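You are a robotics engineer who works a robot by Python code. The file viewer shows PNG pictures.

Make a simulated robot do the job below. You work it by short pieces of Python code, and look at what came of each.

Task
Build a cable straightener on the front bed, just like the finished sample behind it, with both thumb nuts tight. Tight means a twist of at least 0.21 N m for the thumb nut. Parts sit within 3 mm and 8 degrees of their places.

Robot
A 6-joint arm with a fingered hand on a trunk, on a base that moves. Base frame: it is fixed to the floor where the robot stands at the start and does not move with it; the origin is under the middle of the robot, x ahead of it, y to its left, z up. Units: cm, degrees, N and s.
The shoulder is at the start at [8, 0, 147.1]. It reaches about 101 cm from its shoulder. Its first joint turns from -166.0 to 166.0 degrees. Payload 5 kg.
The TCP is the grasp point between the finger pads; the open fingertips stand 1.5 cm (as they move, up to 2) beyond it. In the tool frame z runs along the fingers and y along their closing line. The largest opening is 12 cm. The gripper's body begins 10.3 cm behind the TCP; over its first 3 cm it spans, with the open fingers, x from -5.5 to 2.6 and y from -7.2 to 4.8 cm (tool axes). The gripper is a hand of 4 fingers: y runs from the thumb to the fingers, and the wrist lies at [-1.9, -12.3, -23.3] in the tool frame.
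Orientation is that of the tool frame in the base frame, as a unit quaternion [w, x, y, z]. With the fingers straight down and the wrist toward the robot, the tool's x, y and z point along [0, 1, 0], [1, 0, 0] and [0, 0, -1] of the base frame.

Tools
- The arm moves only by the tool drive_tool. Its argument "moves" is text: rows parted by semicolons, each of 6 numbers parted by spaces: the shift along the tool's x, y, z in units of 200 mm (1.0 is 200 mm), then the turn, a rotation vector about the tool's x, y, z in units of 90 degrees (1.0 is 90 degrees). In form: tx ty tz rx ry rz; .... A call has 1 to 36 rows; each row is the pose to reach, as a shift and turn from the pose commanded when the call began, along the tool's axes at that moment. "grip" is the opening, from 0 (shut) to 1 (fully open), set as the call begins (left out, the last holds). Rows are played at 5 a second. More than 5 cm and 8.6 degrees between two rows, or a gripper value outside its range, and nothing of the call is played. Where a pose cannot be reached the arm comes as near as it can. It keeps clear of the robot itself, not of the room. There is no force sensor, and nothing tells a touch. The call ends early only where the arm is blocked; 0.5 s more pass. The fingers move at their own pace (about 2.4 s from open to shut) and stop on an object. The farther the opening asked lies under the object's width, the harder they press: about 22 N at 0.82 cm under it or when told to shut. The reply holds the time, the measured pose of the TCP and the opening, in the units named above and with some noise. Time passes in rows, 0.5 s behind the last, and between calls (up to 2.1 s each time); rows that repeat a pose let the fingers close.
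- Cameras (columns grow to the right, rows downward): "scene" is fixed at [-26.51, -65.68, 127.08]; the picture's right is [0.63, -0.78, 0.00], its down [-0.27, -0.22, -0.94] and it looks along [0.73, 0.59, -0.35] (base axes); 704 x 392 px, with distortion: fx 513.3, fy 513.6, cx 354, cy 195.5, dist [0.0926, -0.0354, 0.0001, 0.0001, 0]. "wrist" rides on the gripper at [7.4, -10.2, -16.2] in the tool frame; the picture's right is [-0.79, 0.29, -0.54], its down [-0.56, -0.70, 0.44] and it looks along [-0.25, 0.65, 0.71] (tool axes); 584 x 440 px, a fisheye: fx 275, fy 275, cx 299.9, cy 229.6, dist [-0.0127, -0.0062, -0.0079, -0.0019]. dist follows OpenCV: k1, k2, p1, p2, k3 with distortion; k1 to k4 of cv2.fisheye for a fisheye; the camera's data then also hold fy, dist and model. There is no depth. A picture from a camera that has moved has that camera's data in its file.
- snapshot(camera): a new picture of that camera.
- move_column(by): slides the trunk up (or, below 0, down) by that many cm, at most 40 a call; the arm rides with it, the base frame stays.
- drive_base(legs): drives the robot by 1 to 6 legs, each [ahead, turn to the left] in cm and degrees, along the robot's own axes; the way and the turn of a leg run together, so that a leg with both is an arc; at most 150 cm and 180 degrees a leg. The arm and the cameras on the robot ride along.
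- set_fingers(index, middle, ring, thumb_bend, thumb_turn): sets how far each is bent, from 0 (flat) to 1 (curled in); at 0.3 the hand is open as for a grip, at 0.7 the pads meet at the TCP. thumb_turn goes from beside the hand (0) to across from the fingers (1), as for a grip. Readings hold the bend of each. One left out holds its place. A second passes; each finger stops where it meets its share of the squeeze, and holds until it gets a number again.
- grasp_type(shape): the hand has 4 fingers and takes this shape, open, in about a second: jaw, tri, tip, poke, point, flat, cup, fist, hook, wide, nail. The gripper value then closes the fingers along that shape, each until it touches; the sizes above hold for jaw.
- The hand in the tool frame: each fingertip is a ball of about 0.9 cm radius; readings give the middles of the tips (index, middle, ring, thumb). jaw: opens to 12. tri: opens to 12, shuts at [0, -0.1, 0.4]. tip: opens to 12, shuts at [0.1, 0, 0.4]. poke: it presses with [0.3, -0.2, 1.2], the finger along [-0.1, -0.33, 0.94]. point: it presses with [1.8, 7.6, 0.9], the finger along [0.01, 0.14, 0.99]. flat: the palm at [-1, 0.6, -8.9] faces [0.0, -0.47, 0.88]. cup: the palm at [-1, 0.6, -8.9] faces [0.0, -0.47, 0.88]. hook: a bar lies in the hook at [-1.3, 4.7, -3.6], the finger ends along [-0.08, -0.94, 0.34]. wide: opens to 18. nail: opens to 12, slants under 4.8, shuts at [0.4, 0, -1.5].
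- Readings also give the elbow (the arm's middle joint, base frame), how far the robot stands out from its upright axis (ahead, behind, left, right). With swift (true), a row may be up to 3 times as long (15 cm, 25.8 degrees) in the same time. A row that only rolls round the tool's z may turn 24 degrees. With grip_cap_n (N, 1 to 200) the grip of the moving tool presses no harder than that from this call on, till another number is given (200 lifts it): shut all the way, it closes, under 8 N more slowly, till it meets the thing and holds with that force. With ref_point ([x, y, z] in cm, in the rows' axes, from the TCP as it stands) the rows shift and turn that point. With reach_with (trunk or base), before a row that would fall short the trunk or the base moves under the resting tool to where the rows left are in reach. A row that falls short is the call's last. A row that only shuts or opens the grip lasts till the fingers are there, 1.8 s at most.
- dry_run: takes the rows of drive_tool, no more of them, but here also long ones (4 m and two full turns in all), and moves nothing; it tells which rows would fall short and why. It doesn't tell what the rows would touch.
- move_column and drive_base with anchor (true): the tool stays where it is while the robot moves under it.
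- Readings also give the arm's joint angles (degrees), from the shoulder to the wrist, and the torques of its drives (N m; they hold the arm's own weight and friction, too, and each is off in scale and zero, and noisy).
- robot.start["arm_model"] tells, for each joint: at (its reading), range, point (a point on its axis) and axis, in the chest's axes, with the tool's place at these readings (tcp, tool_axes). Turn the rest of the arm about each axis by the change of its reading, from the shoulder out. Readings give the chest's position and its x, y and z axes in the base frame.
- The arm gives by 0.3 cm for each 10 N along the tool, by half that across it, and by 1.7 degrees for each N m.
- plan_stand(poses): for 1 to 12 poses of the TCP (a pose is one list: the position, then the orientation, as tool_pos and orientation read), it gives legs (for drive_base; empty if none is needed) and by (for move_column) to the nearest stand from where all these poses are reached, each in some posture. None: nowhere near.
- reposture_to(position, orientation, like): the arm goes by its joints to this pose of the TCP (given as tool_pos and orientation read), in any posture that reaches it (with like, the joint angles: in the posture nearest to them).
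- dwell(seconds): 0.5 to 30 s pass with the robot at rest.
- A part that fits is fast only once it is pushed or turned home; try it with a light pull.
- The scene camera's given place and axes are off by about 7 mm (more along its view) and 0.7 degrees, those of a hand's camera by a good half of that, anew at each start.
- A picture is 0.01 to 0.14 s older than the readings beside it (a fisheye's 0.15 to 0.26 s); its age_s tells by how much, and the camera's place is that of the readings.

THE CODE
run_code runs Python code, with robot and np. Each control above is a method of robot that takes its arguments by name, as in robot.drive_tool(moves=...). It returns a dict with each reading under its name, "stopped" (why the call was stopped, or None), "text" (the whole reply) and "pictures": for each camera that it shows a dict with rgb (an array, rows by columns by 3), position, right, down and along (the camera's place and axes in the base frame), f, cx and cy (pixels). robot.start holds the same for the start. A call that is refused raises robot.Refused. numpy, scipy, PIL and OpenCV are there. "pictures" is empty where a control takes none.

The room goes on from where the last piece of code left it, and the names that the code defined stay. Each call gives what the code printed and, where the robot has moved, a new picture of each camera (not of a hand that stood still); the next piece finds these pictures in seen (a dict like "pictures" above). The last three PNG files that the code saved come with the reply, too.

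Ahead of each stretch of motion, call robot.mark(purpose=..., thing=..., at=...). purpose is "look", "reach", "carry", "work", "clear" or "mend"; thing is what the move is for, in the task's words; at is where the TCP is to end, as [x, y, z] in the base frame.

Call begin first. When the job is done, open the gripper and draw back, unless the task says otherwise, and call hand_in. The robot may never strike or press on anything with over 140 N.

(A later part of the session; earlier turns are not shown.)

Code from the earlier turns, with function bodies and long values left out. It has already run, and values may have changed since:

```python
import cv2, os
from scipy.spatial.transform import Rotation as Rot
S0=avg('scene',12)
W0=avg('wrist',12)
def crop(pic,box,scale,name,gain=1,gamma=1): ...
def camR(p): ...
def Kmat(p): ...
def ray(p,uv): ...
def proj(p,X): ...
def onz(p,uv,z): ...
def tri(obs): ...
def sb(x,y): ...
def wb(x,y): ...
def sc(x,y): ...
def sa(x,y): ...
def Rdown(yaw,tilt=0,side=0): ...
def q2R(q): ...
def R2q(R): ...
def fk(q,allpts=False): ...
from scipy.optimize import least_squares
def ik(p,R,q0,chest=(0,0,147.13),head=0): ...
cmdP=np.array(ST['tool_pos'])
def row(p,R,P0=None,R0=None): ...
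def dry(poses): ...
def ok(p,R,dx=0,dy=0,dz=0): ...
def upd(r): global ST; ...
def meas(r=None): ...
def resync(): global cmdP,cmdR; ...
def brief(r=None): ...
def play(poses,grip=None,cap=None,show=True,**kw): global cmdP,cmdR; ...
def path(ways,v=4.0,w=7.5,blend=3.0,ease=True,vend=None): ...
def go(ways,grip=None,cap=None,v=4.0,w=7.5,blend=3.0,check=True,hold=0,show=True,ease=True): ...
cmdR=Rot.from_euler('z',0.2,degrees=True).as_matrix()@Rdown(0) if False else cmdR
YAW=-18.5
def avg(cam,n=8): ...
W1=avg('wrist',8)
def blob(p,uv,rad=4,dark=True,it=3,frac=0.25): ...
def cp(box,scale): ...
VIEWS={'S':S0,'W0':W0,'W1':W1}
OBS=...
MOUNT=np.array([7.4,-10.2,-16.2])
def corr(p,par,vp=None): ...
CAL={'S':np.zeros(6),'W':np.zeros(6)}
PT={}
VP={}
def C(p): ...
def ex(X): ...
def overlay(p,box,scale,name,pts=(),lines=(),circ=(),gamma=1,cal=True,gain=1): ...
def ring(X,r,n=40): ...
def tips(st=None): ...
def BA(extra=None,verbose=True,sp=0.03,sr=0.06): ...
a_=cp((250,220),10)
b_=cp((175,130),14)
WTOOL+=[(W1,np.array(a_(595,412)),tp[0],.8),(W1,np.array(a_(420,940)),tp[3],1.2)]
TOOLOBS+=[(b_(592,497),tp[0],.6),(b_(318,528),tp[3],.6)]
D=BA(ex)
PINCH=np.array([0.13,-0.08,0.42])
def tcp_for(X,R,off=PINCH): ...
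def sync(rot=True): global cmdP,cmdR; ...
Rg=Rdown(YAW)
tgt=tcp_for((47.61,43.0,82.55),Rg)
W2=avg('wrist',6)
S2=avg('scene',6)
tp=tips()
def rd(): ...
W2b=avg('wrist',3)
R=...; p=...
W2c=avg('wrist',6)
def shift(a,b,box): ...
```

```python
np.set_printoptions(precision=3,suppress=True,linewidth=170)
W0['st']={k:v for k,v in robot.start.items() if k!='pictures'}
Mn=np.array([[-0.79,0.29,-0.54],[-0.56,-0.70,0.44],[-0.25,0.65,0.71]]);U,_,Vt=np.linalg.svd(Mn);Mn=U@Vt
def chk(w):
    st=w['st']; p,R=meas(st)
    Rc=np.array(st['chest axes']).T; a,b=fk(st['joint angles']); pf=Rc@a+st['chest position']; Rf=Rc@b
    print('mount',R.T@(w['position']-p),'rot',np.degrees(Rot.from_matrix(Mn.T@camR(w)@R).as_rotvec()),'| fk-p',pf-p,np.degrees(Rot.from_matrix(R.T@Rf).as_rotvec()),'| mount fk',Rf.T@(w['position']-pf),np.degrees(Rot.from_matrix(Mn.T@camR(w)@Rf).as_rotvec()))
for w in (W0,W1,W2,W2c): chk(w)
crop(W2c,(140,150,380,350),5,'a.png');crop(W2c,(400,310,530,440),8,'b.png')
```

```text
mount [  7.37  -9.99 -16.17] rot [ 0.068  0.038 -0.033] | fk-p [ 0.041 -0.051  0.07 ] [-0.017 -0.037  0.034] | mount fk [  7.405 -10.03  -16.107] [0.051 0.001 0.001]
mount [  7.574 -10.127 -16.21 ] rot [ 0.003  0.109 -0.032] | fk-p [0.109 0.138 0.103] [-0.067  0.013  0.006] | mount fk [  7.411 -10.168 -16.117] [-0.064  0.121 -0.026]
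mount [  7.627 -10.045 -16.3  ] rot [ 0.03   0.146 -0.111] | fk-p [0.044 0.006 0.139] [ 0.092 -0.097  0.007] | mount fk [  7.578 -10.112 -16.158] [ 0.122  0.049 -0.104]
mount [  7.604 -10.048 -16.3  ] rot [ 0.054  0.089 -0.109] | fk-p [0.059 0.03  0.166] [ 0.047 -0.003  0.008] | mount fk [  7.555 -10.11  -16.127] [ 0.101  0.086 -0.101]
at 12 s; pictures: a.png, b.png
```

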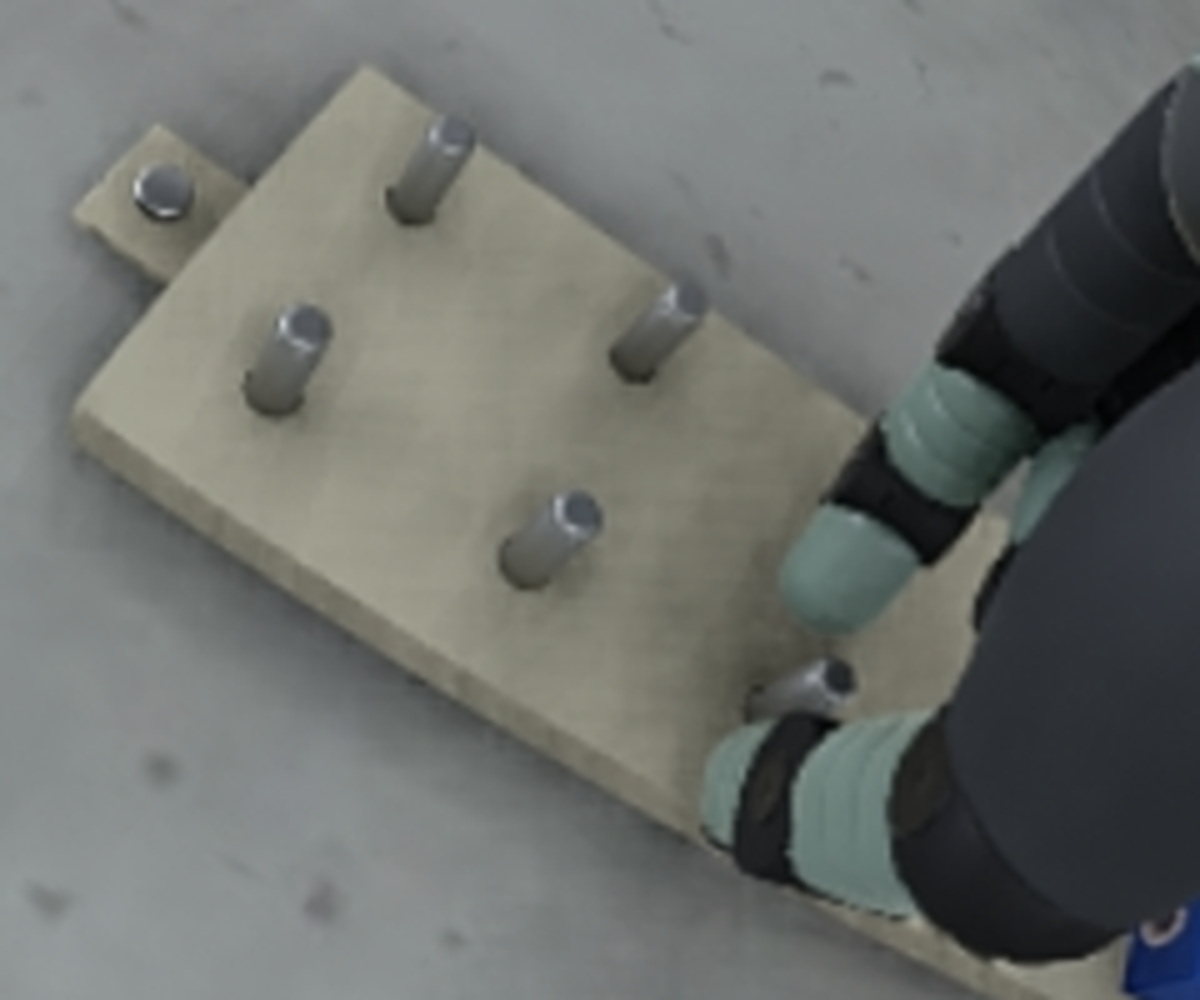

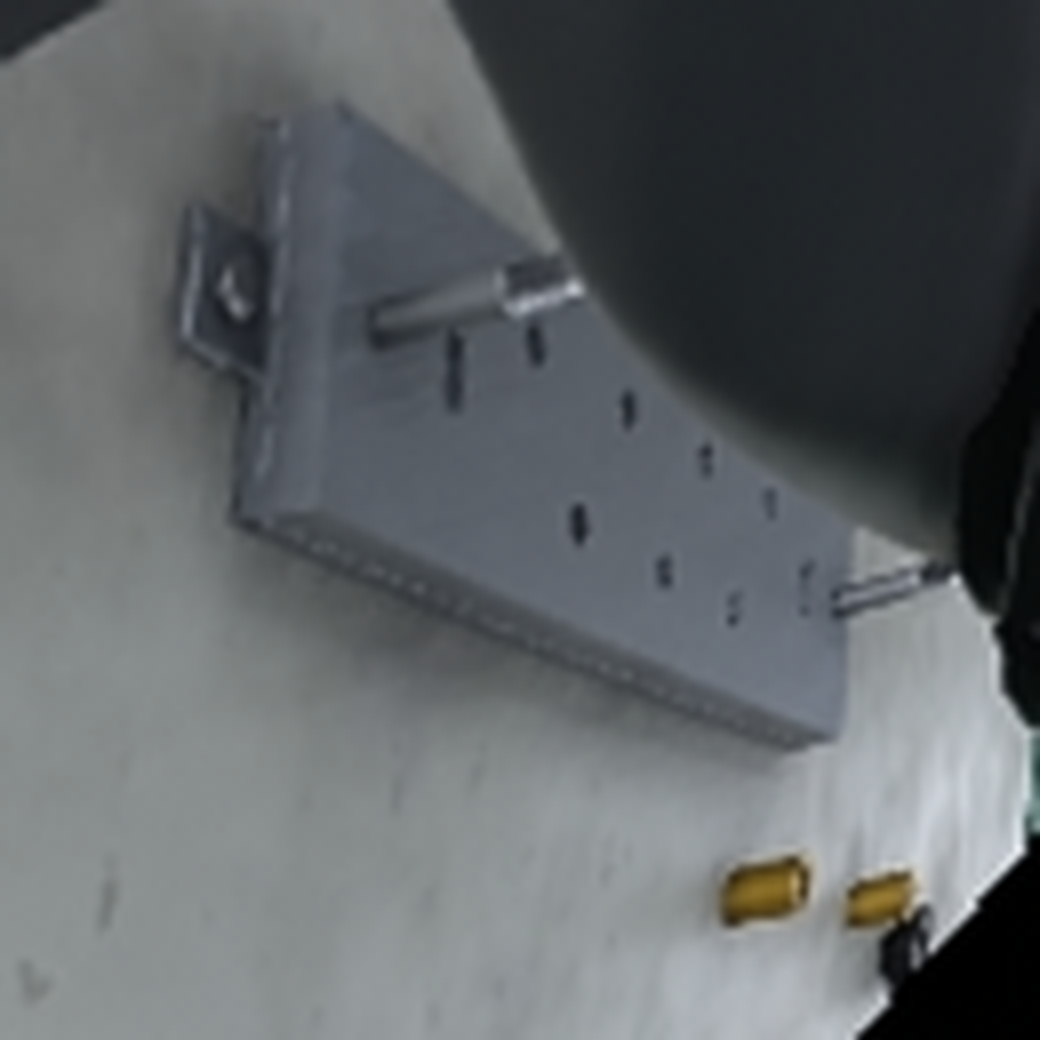

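```python
from scipy.sparse import lil_matrix
Mt=Mn@Rot.from_rotvec(np.radians([0.04,0.08,-0.06])).as_matrix()
def toolcam(w):
    R=camR(w).T@Mt; return w['position']-R@MOUNT,R
def tipsw(w):
    p,R=toolcam(w); return p+np.array(w['st']['fingertips'])@R.T
def BA(extra=None,verbose=True,sp=0.03,sr=0.05):
    cnt={}
    for o in OBS: cnt[o[1]]=cnt.get(o[1],0)+1
    names=sorted(n for n in cnt if cnt[n]>1)
    wv=sorted({o[0] for o in OBS if o[0][0]=='W'})
    X0=[PT[n] if n in PT else tri([(C(VIEWS[o[0]]),o[2]) for o in OBS if o[1]==n])[0] for n in names]
    x0=np.r_[CAL['S'],CAL['W'],np.ravel([VP.get(v,np.zeros(6)) for v in wv]),np.ravel(X0)]
    ni={n:i for i,n in enumerate(names)}
    byv={}
    for o in OBS:
        if o[1] in ni: byv.setdefault(o[0],[]).append(o)
    arr={v:(np.array([ni[o[1]] for o in os_]),np.array([o[2] for o in os_],float),np.array([o[3] for o in os_])[:,None]) for v,os_ in byv.items()}
    sv=np.array([[VIEWS[v].get('sp',sp)]*3+[VIEWS[v].get('sr',sr)]*3 for v in wv])
    def f(x,det=False):
        cs,cw=x[:6],x[6:12]; vp=x[12:12+6*len(wv)].reshape(-1,6); X=x[12+6*len(wv):].reshape(-1,3)
        res=[cs/[.5,.5,.9,.5,.5,.5],cw/[.3,.3,.5,.3,.3,.3],(vp/sv).ravel()]; D={}
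        for v,(ii,uv,sg) in arr.items():
            c=corr(VIEWS[v],cs) if v[0]=='S' else corr(VIEWS[v],cw,vp[wv.index(v)])
            e=proj(c,X[ii])-uv; D[v]=e; res.append((e/sg).ravel())
        if TOOLOBS:
            c=corr(S0,cs); e=proj(c,np.array([t[1] for t in TOOLOBS]))-np.array([t[0] for t in TOOLOBS]); D['tool']=e
            res.append((e/np.array([t[2] for t in TOOLOBS])[:,None]).ravel())
        if WTOOL:
            e=np.array([proj(corr(t[0],cw),t[2])-t[1] for t in WTOOL]); D['wtool']=e
            res.append((e/np.array([t[3] for t in WTOOL])[:,None]).ravel())
        if extra: res.append(np.array(extra({n:X[i] for n,i in ni.items()})))
        return D if det else np.concatenate(res)
    s=least_squares(f,x0,loss='soft_l1',f_scale=2,max_nfev=20)
    x=s.x; CAL['S']=x[:6];CAL['W']=x[6:12]
    cov=np.linalg.inv(s.jac.T@s.jac); sd=np.sqrt(np.diag(cov)); o=12+6*len(wv)
    for i,v in enumerate(wv): VP[v]=x[12+6*i:18+6*i]
    for n,i in ni.items(): PT[n]=x[o+3*i:o+3*i+3]
    print('S',CAL['S'],sd[:6]);print('W',CAL['W'],sd[6:12],'cost',s.cost,len(s.fun)-len(x))
    print({v:round(float(np.sqrt((e**2).mean())),2) for v,e in f(x,True).items()})
    for v in wv: print(' ',v,VP[v])
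    if verbose:
        for n,i in ni.items(): print(n,PT[n],sd[o+3*i:o+3*i+3])
    return f(x,True)
W1['sp']=.15;W1['sr']=.15
VIEWS['W2']=W2c
a_=cp((140,150),5); b_=cp((400,310),8)
for k,(t,b) in {'p_f1':((306,326),(274,390)),'p_f2':((579,513),(527,562)),'p_f3':((834,679),None),'p_b1':((454,134),(411,203)),'p_b2':((687,301),(634,360))}.items():
    OBS.append(('W2',k+'t',a_(*t),.3))
    if b: OBS.append(('W2',k+'b',a_(*b),.4))
OBS+=[('W2','rackA',a_(75,415),.5),('W2','rackB',a_(366,64),.4),('W2','rscrew',a_(166,189),.5),('W2','sp1',b_(766,891),.5),('W2','sp2',b_(880,898),.5)]
for k,q in {'h_b1':(535,346),'h_b2':(628,410),'h_b3':(706,459),'h_f1':(579,524),'h_f2':(665,571),'h_f3':(733,609),'h_b4':(770,503)}.items():
    OBS.append(('W2',k,blob(W2c,b_(*q),2.8),.35))
t1=tipsw(W1);t2=tipsw(W2c)
c_=cp((250,220),10); d_=cp((175,130),14); e_=cp((250,220),9); f_=cp((180,150),14)
WTOOL[:]=[(W1,np.array(c_(595,412)),t1[0],.8),(W1,np.array(c_(420,940)),t1[3],1.2),(W2c,np.array(a_(836,577)),t2[0],.8),(W2c,np.array(a_(768,785)),t2[3],1.2)]
TOOLOBS[:]=[(d_(592,497),t1[0],.7),(d_(318,528),t1[3],.7),(f_(517,480),t2[0],.6),(f_(305,515),t2[3],.6)]
D=BA(ex); print(D['tool'],D['wtool'])
p,R=toolcam(W2c); print(p,meas()[0],'pin in tool',R.T@(PT['p_f3t']-p))
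```

```text
S [-0.441 -0.422  1.126  0.104 -0.001  0.44 ] [0.434 0.407 0.715 0.216 0.189 0.296]
W [-0.393  0.234  0.232 -0.025  0.022  0.081] [0.061 0.061 0.141 0.126 0.147 0.164] cost 36.42573382175051 137
{'S': 0.15, 'W0': 0.35, 'W1': 0.24, 'W2': 0.23, 'tool': 0.22, 'wtool': 0.73}
  W0 [-0.002 -0.004  0.008 -0.023 -0.007 -0.032]
  W1 [ 0.026  0.118  0.082  0.023 -0.186  0.379]
  W2 [ 0.004 -0.004 -0.01   0.015  0.013  0.005]
h_b1 [43.148 14.164 81.662] [0.109 0.14  0.101]
h_b2 [41.626  9.564 81.663] [0.122 0.16  0.101]
h_b3 [40.117  4.975 81.663] [0.135 0.18  0.102]
h_b4 [38.587  0.367 81.664] [0.149 0.201 0.102]
h_f1 [39.537 12.839 81.663] [0.114 0.148 0.101]
h_f2 [37.993  8.227 81.664] [0.127 0.169 0.101]
h_f3 [36.443  3.598 81.663] [0.141 0.19  0.102]
p_b1b [54.824 50.354 81.184] [0.084 0.08  0.085]
p_b1t [54.827 50.354 83.101] [0.083 0.079 0.082]
p_b2b [53.389 46.06  81.185] [0.075 0.071 0.085]
p_b2t [53.408 46.095 83.1  ] [0.074 0.069 0.082]
p_b3b [51.932 41.784 81.185] [0.073 0.075 0.085]
p_b3t [51.93  41.809 83.099] [0.072 0.073 0.082]
p_f1b [50.634 51.73  81.185] [0.07  0.08  0.085]
p_f1t [50.651 51.723 83.101] [0.068 0.078 0.082]
p_f2b [49.21  47.448 81.184] [0.064 0.068 0.085]
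p_f2t [49.236 47.452 83.101] [0.062 0.066 0.082]
p_f3b [47.779 43.2   81.184] [0.067 0.069 0.085]
p_f3t [47.823 43.206 83.1  ] [0.06  0.066 0.082]
rackA [49.341 54.411 81.183] [0.078 0.09  0.085]
rackB [57.381 51.779 81.185] [0.1   0.09  0.085]
rscrew [53.902 54.264 80.434] [0.241 0.097 0.358]
slotL [42.775 18.142 81.666] [0.114 0.148 0.101]
slotR [36.082 -2.387 81.663] [0.163 0.211 0.102]
sp1 [28.355 -0.801 81.064] [0.17  0.244 0.128]
sp2 [ 24.504 -12.864  81.102] [0.219 0.308 0.151]
[[-0.237  0.08 ]
 [ 0.295  0.087]
 [-0.062 -0.078]
 [ 0.32  -0.327]] [[-0.631 -0.644]
 [ 0.155 -0.79 ]
 [-0.243  0.679]
 [ 0.879  1.223]]
[47.992 43.256 83.004] [47.79 43.12 82.9 ] pin in tool [-0.101 -0.144 -0.097]
at 12 s; pictures: none, as the robot has not moved
```

```python
def rel(dw=(0,0,0),dt=(0,0,0)): return cmdP+np.array(dw,float)+cmdR@np.array(dt,float)
r=play([(rel(dt=(-0.17,-0.03,0)),cmdR)])
r=play([(cmdP,cmdR)]*3,grip=0,cap=12)
print(r['fingertips'],r['bend'])
W3=avg('wrist',6); S3=avg('scene',6)
print(toolcam(W3)[0]); tp=tipsw(W3)
overlay(W3,(250,220,350,340),9,'a.png',pts=tp[[0,3]],circ=[(tp[0],.85),(tp[3],.9)],lines=[ring(PT['p_f3t'],.36),ring(PT['p_f3b'],.36)])
overlay(S3,(180,150,250,220),14,'b.png',pts=tp,circ=[(t,.9) for t in tp],gamma=.8)
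```

```text
t 12.6 stop None pos [47.69 42.91 83.01] err [0.128 0.21  0.04 ] rerr [-0.253 -0.041 -0.108] open 1.85 tips [0.13, 1.83, 0.55] [0.0, -2.0, 0.41] q [-49.0, 34.2, 0.0, 71.5, -33.9, -89.4, 62.5] tq [0.62, 22.84, -2.13, 10.38, -1.41, 0.67, -0.02] chest [-12.1, 0.05, 132.33]
t 14.5 stop None pos [47.68 42.92 82.98] err [0.118 0.22  0.01 ] rerr [-0.253 -0.041 -0.108] open 0.03 tips [0.25, 1.18, 0.55] [-0.08, -0.93, 0.34] q [-49.0, 34.2, 0.0, 71.4, -33.9, -89.4, 62.6] tq [1.07, 22.73, -2.14, 10.26, -1.42, 0.66, -0.04] chest [-12.09, 0.07, 132.33]
[[0.25, 1.18, 0.55], [-1.18, -0.38, -6.86], [-3.23, -0.78, -7.5], [-0.08, -0.93, 0.34]] [0.67, 1.0, 1.0, 0.7, 1.0]
[47.69  42.997 83.056]
at 15 s; pictures: scene, wrist, a.png, b.png
```

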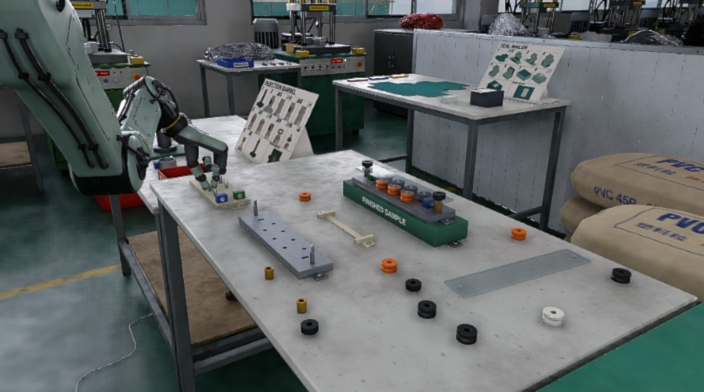

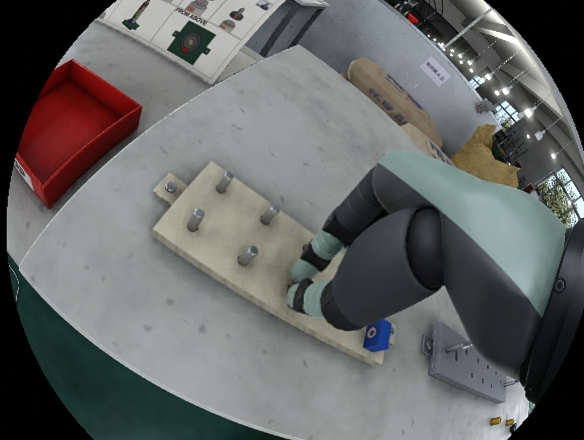

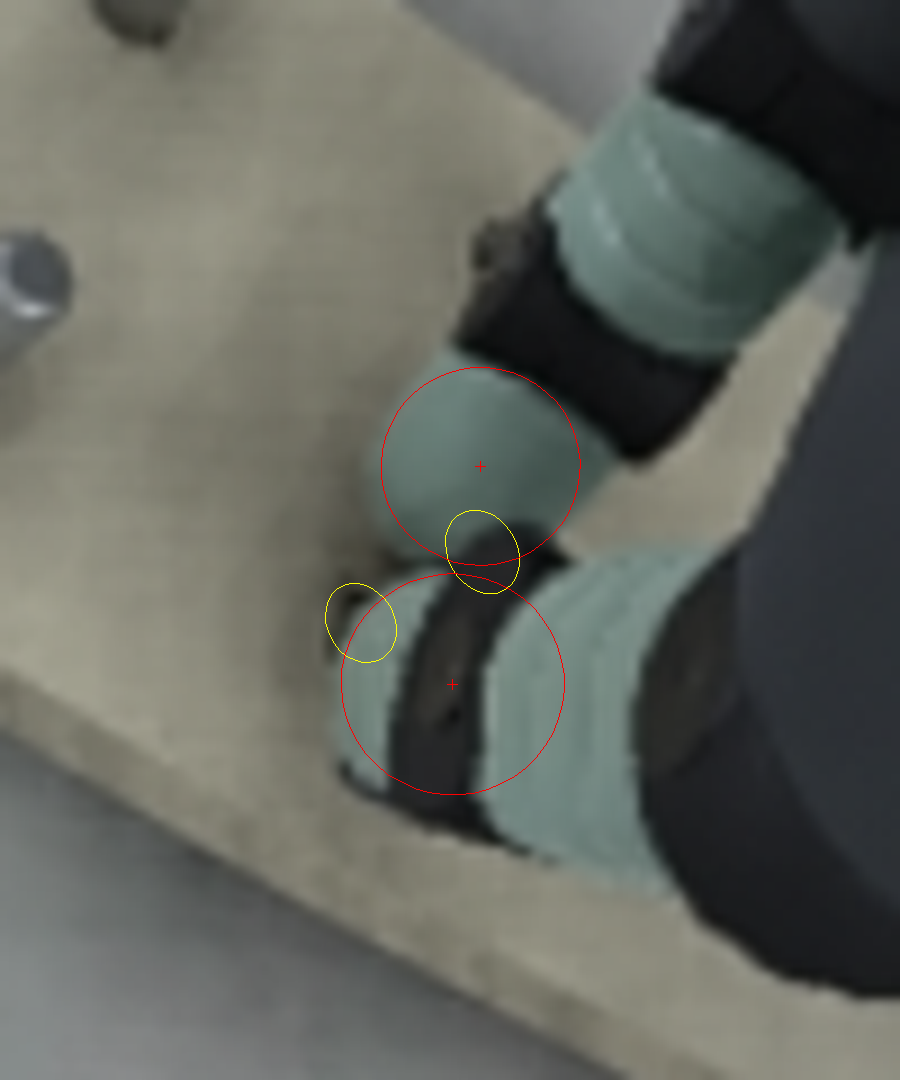

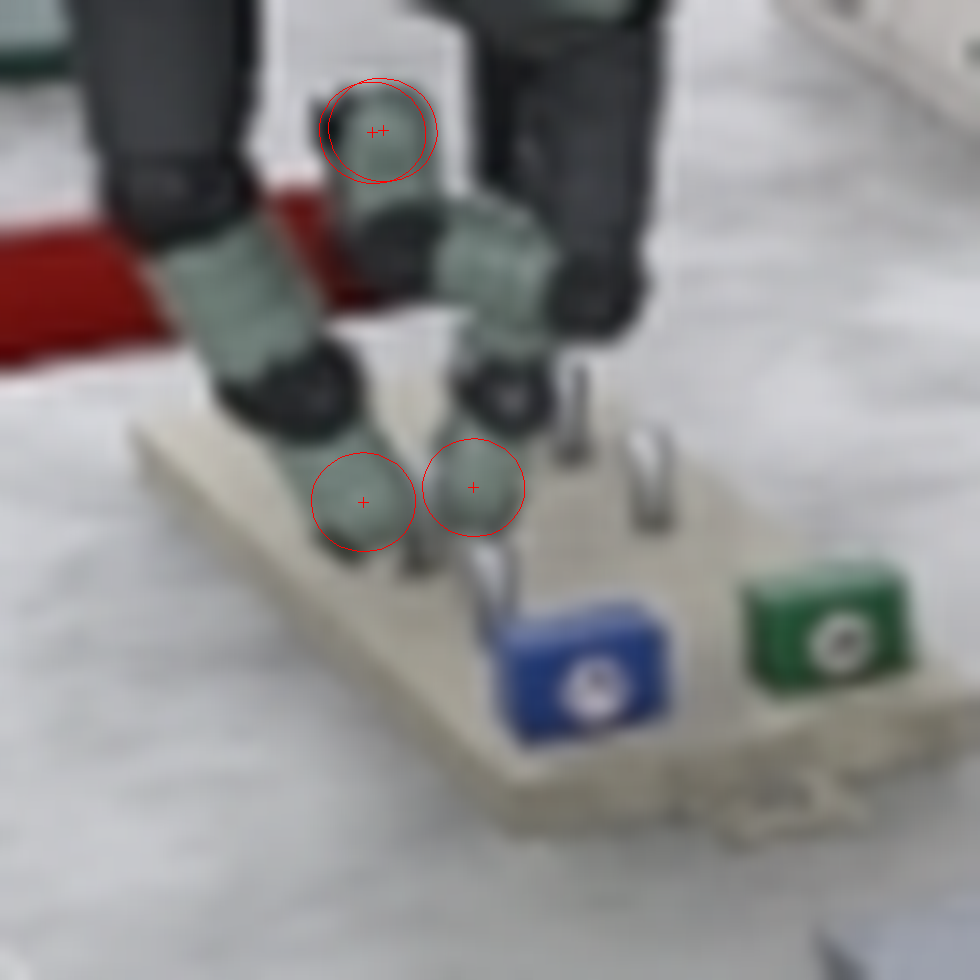

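```python
def track(a,b,uv,guess=None,h=8):
    A=a['rgbf'].mean(2).astype(np.float32);B=b['rgbf'].mean(2).astype(np.float32)
    g=np.array(uv if guess is None else guess,float)
    T=cv2.getRectSubPix(A,(2*h+1,2*h+1),(float(uv[0]),float(uv[1])))
    M=np.array([[1,0,g[0]-h],[0,1,g[1]-h]],np.float32)
    cc,M=cv2.findTransformECC(T,B,M,cv2.MOTION_TRANSLATION,(3,100,1e-5),None,1)
    return M[:,2]+h,cc
def pnp(w,X,uv,sg=0.3,sp=0.2,sr=0.2):
    def f(x): return np.r_[((proj(corr(w,CAL['W'],x),X)-uv)/np.reshape(sg,(-1,1))).ravel(),x/[sp,sp,sp,sr,sr,sr]]
    s=least_squares(f,np.zeros(6),loss='soft_l1',f_scale=2)
    return s.x,s.fun[:-6].reshape(-1,2)*np.reshape(sg,(-1,1))
ns=['p_f1t','p_f1b','p_f2t','p_f2b','p_b1t','p_b1b','p_b2t','p_b2b','rackA','rackB','rscrew','sp1','sp2','h_f1','slotL']
X=np.array([PT[n] for n in ns]); c2=corr(W2c,CAL['W'],VP['W2']); u2=proj(c2,X); u3p=proj(C(W3),X)
u3=np.array([track(W2c,W3,a,b,6)[0] for a,b in zip(u2,u3p)])
print((u3-u3p).T)
print(pnp(W3,X,u3,0.1,sp=.3,sr=.3)[0], pnp(W3,X,u3,0.1,sp=.3,sr=.03)[0])
chk(W2c);chk(W3)
crop(S3,(195,172,225,197),36,'b.png',gamma=.8)
crop(W3,(275,255,325,315),18,'a.png',gamma=.7)
```

```text
[[0.966 0.395 0.939 0.914 0.875 1.088 0.962 0.956 0.228 0.709 0.122 0.335 0.282 0.769 0.981]
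 [2.172 2.384 2.59  2.498 1.822 1.685 2.343 1.854 2.402 1.28  1.427 0.83  0.704 1.233 1.561]]
[ 0.236  0.059 -0.055  0.038  0.097  0.031] [ 0.217  0.073 -0.083 -0.005  0.012  0.021]
mount [  7.604 -10.048 -16.3  ] rot [ 0.054  0.089 -0.109] | fk-p [0.059 0.03  0.166] [ 0.047 -0.003  0.008] | mount fk [  7.555 -10.11  -16.127] [ 0.101  0.086 -0.101]
mount [  7.478 -10.206 -16.281] rot [ 0.032  0.057 -0.107] | fk-p [0.004 0.04  0.017] [ 0.062 -0.021  0.036] | mount fk [  7.427 -10.22  -16.255] [ 0.093  0.036 -0.071]
at 15 s; pictures: b.png, a.png
```

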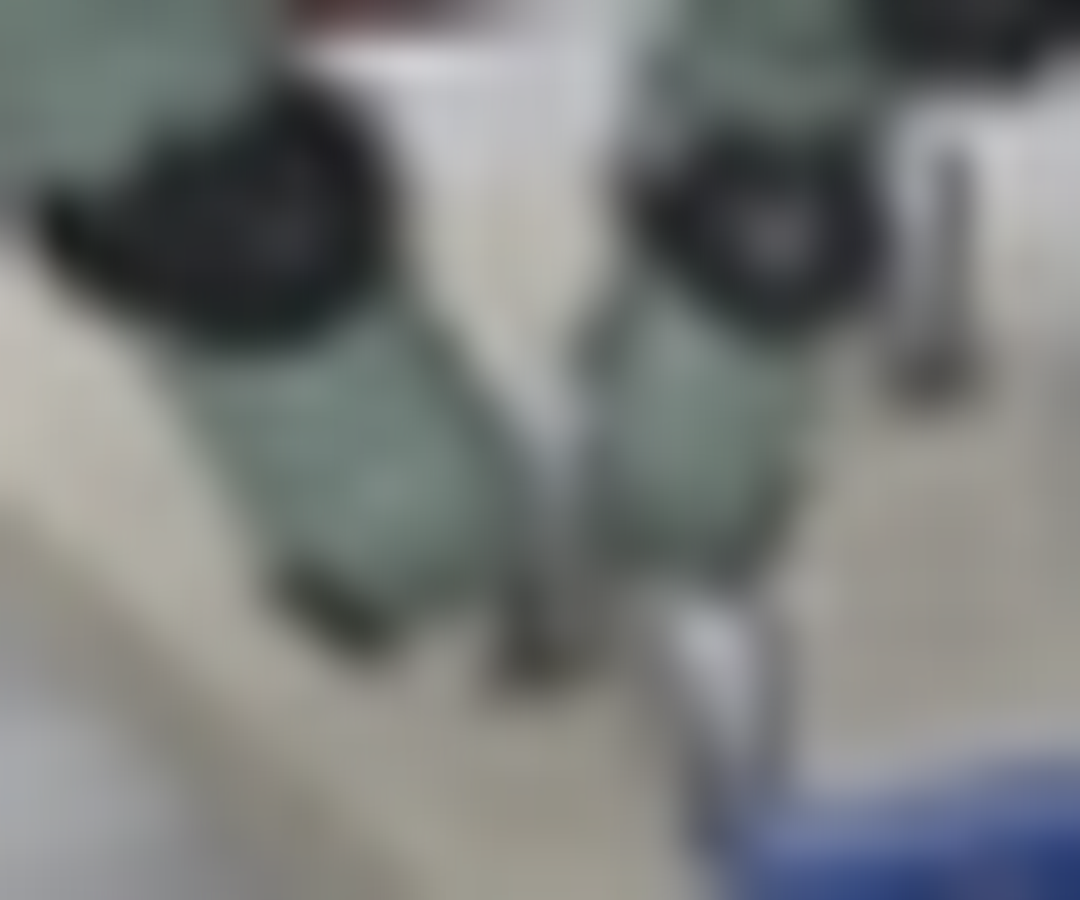

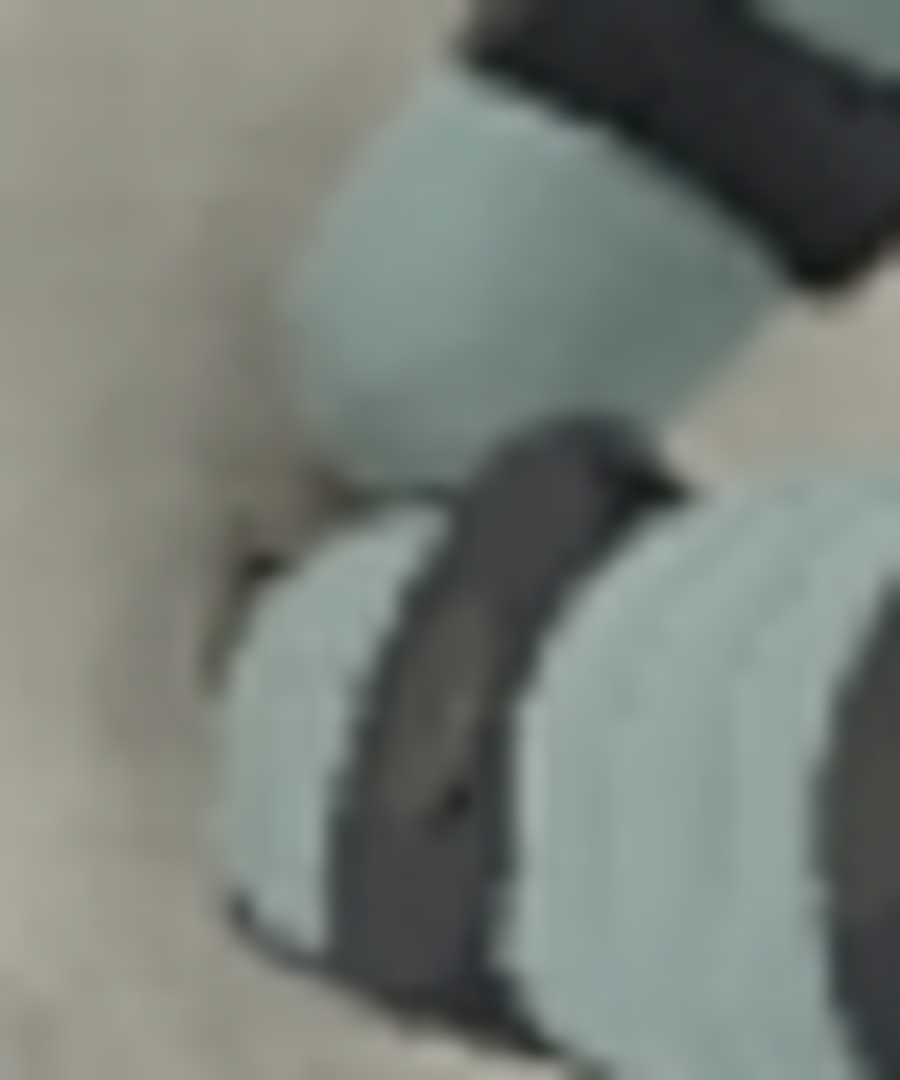

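```python
cmdP=cmdP+np.array([0.13,0.23,-0.02]); cmdR=cmdR@Rot.from_rotvec(np.radians([-0.25,-0.04,-0.11])).as_matrix()
Pgrasp=cmdP.copy()
def best(w,wc=0.5):
    """rebuild the wrist camera's nominal pose from commanded pose and readings"""
    pc,Rc=toolcam(w); pm,Rm=meas(w['st'])
    p=wc*cmdP+(1-wc)*(0.65*pm+0.35*pc)
    R=Rot.from_matrix(np.array([cmdR,Rm,Rc])).mean([wc*.6,.4,.6]).as_matrix()
    w['raw']={k:w[k] for k in('position','right','down','along')}; w['cmd']=(cmdP.copy(),cmdR.copy())
    w['position']=p+R@MOUNT; w['right'],w['down'],w['along']=Mt@R.T
    return w
def look(n=6,wc=0.5):
    return best(avg('wrist',n),wc),avg('scene',n)
best(W3)
robot.mark(purpose='carry',thing='axle pin to the bed',at=[43.15,14.16,83.4])
H=PT['h_b1']
r=go([(rel((0,0,2.0)),cmdR)],v=1.0,ease=True)
print(r['fingertips'])
r=go([(rel((0,0,4.5)),Rg),((H[0]+1,H[1]+2,89.8),Rg),((H[0]-0.05,H[1]-0.1,85.4),Rg)],hold=3,blend=2)
W4,S4=look(); chk(W4)
overlay(W4,(240,230,360,350),9,'a.png',lines=[ring(H,.4)])
overlay(S4,(245,185,315,255),14,'b.png',lines=[ring(H,.4)],gamma=.8)
```

```text
t 15.5 stop None pos [47.73 42.83 85.12] err [ 0.038 -0.1    0.17 ] rerr [-0.003 -0.001  0.002] open 0.04 tips [0.2, 1.11, 0.58] [-0.01, -1.15, 0.32] q [-48.9, 34.8, 0.0, 73.9, -33.9, -91.9, 60.8] tq [1.2, 23.59, -1.64, 10.24, -1.38, 0.71, -0.02] chest [-12.09, 0.06, 132.33]
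[[0.2, 1.11, 0.58], [-1.07, -0.33, -6.96], [-3.37, -0.6, -7.76], [-0.01, -1.15, 0.32]]
t 18.6 stop None pos [43.17 14.13 85.36] err [ 0.072  0.066 -0.04 ] rerr [-0.253 -0.041 -0.108] open 0.05 tips [0.16, 1.12, 0.5] [0.16, -1.09, 0.4] q [-25.2, 6.4, 0.0, 118.5, -24.7, -95.5, 34.4] tq [0.8, 13.22, -1.39, 9.98, -1.06, 1.14, -0.03] chest [-12.09, 0.05, 132.33]
mount [  7.371 -10.21  -16.219] rot [-0.016  0.057 -0.094] | fk-p [-0.051  0.038 -0.029] [ 0.062 -0.027 -0.022] | mount fk [  7.347 -10.165 -16.24 ] [ 0.046  0.03  -0.116]
at 19 s; pictures: scene, wrist, a.png, b.png
```

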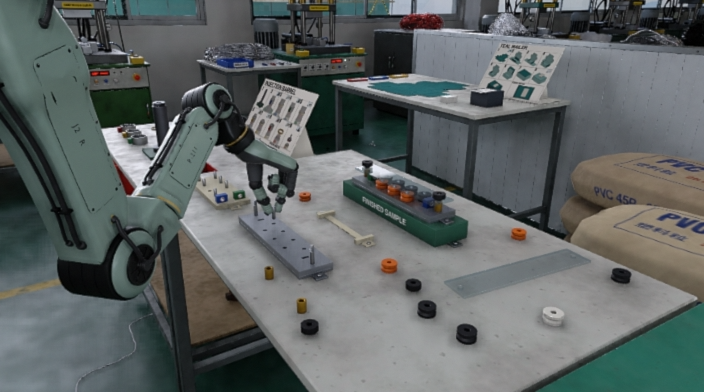

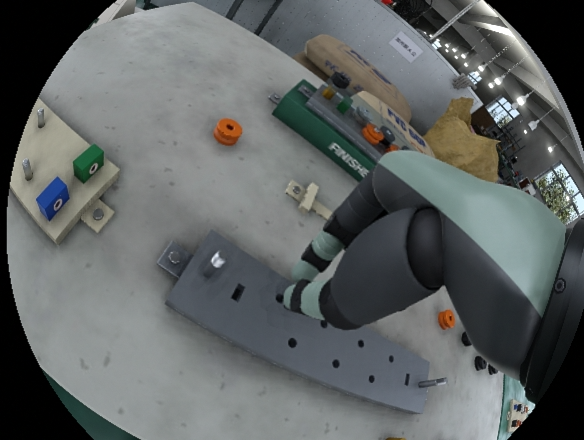

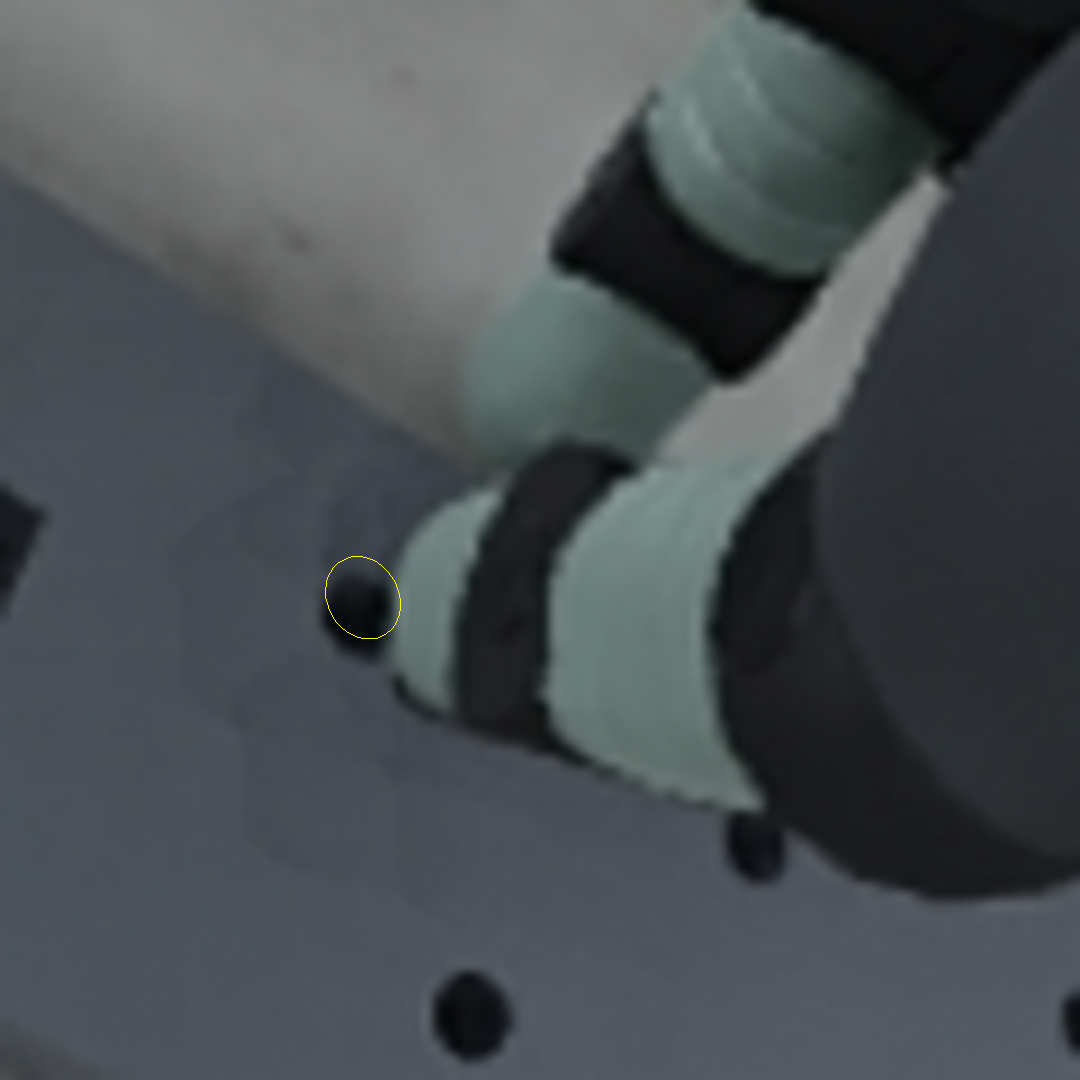

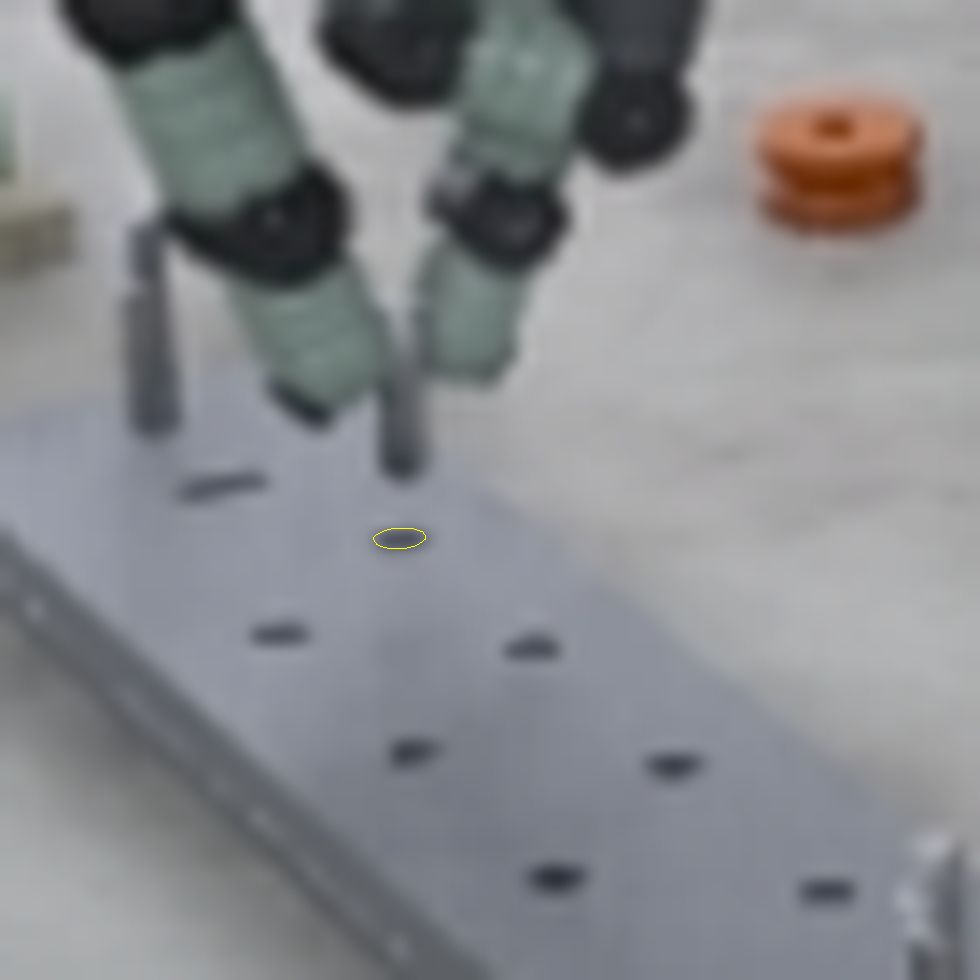

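```python
VIEWS['W4']=W4; W4['sp']=.04; W2c['sp']=.07; W0['sp']=.08
for k in ['h_b2','h_b3','h_b4','h_f1','h_f2','h_f3','h_b1','slotR','slotL']:
    u=proj(C(W4),PT[k]); rad={'slotL':11,'slotR':8}.get(k,6.5)
    if k in('h_b1',): u2=np.array(cp((240,230),9)(360,613))
    elif k=='h_b2': u2=np.array(cp((240,230),9)(756,847))
    else: u2=blob(W4,u,rad,frac=.4)
    print(k,u2,u2-u); OBS.append(('W4',k,u2,.2 if k not in('h_b1','h_b2','slotL') else .35))
crop(W4,(0,70,260,330),5,'a.png',gamma=.8)
crop(W4,(260,60,420,230),7,'b.png',gamma=.7)
g=W4['rgbf']; g2=np.clip((g-45)*4.5,0,255).astype(np.uint8); W4e=dict(W4,rgb=g2)
p,R=toolcam(W4); B=p+R@np.array([0.16,0.0,2.6])
overlay(W4e,(260,270,310,320),20,'c.png',lines=[ring(B,.36)])
```

```text
h_b2 [323.5   323.611] [-0.26   2.242]
h_b3 [360.458 343.227] [-0.166  1.973]
h_b4 [390.69  358.546] [-0.124  1.852]
h_f1 [291.755 342.533] [-0.172  2.545]
h_f2 [335.404 363.416] [-0.222  2.111]
h_f3 [371.033 378.569] [-0.364  1.649]
h_b1 [279.5   297.611] [-0.386  1.707]
slotR [406.679 379.232] [0.017 1.979]
slotL [236.955 292.553] [1.91  3.298]
at 19 s; pictures: a.png, b.png, c.png
```

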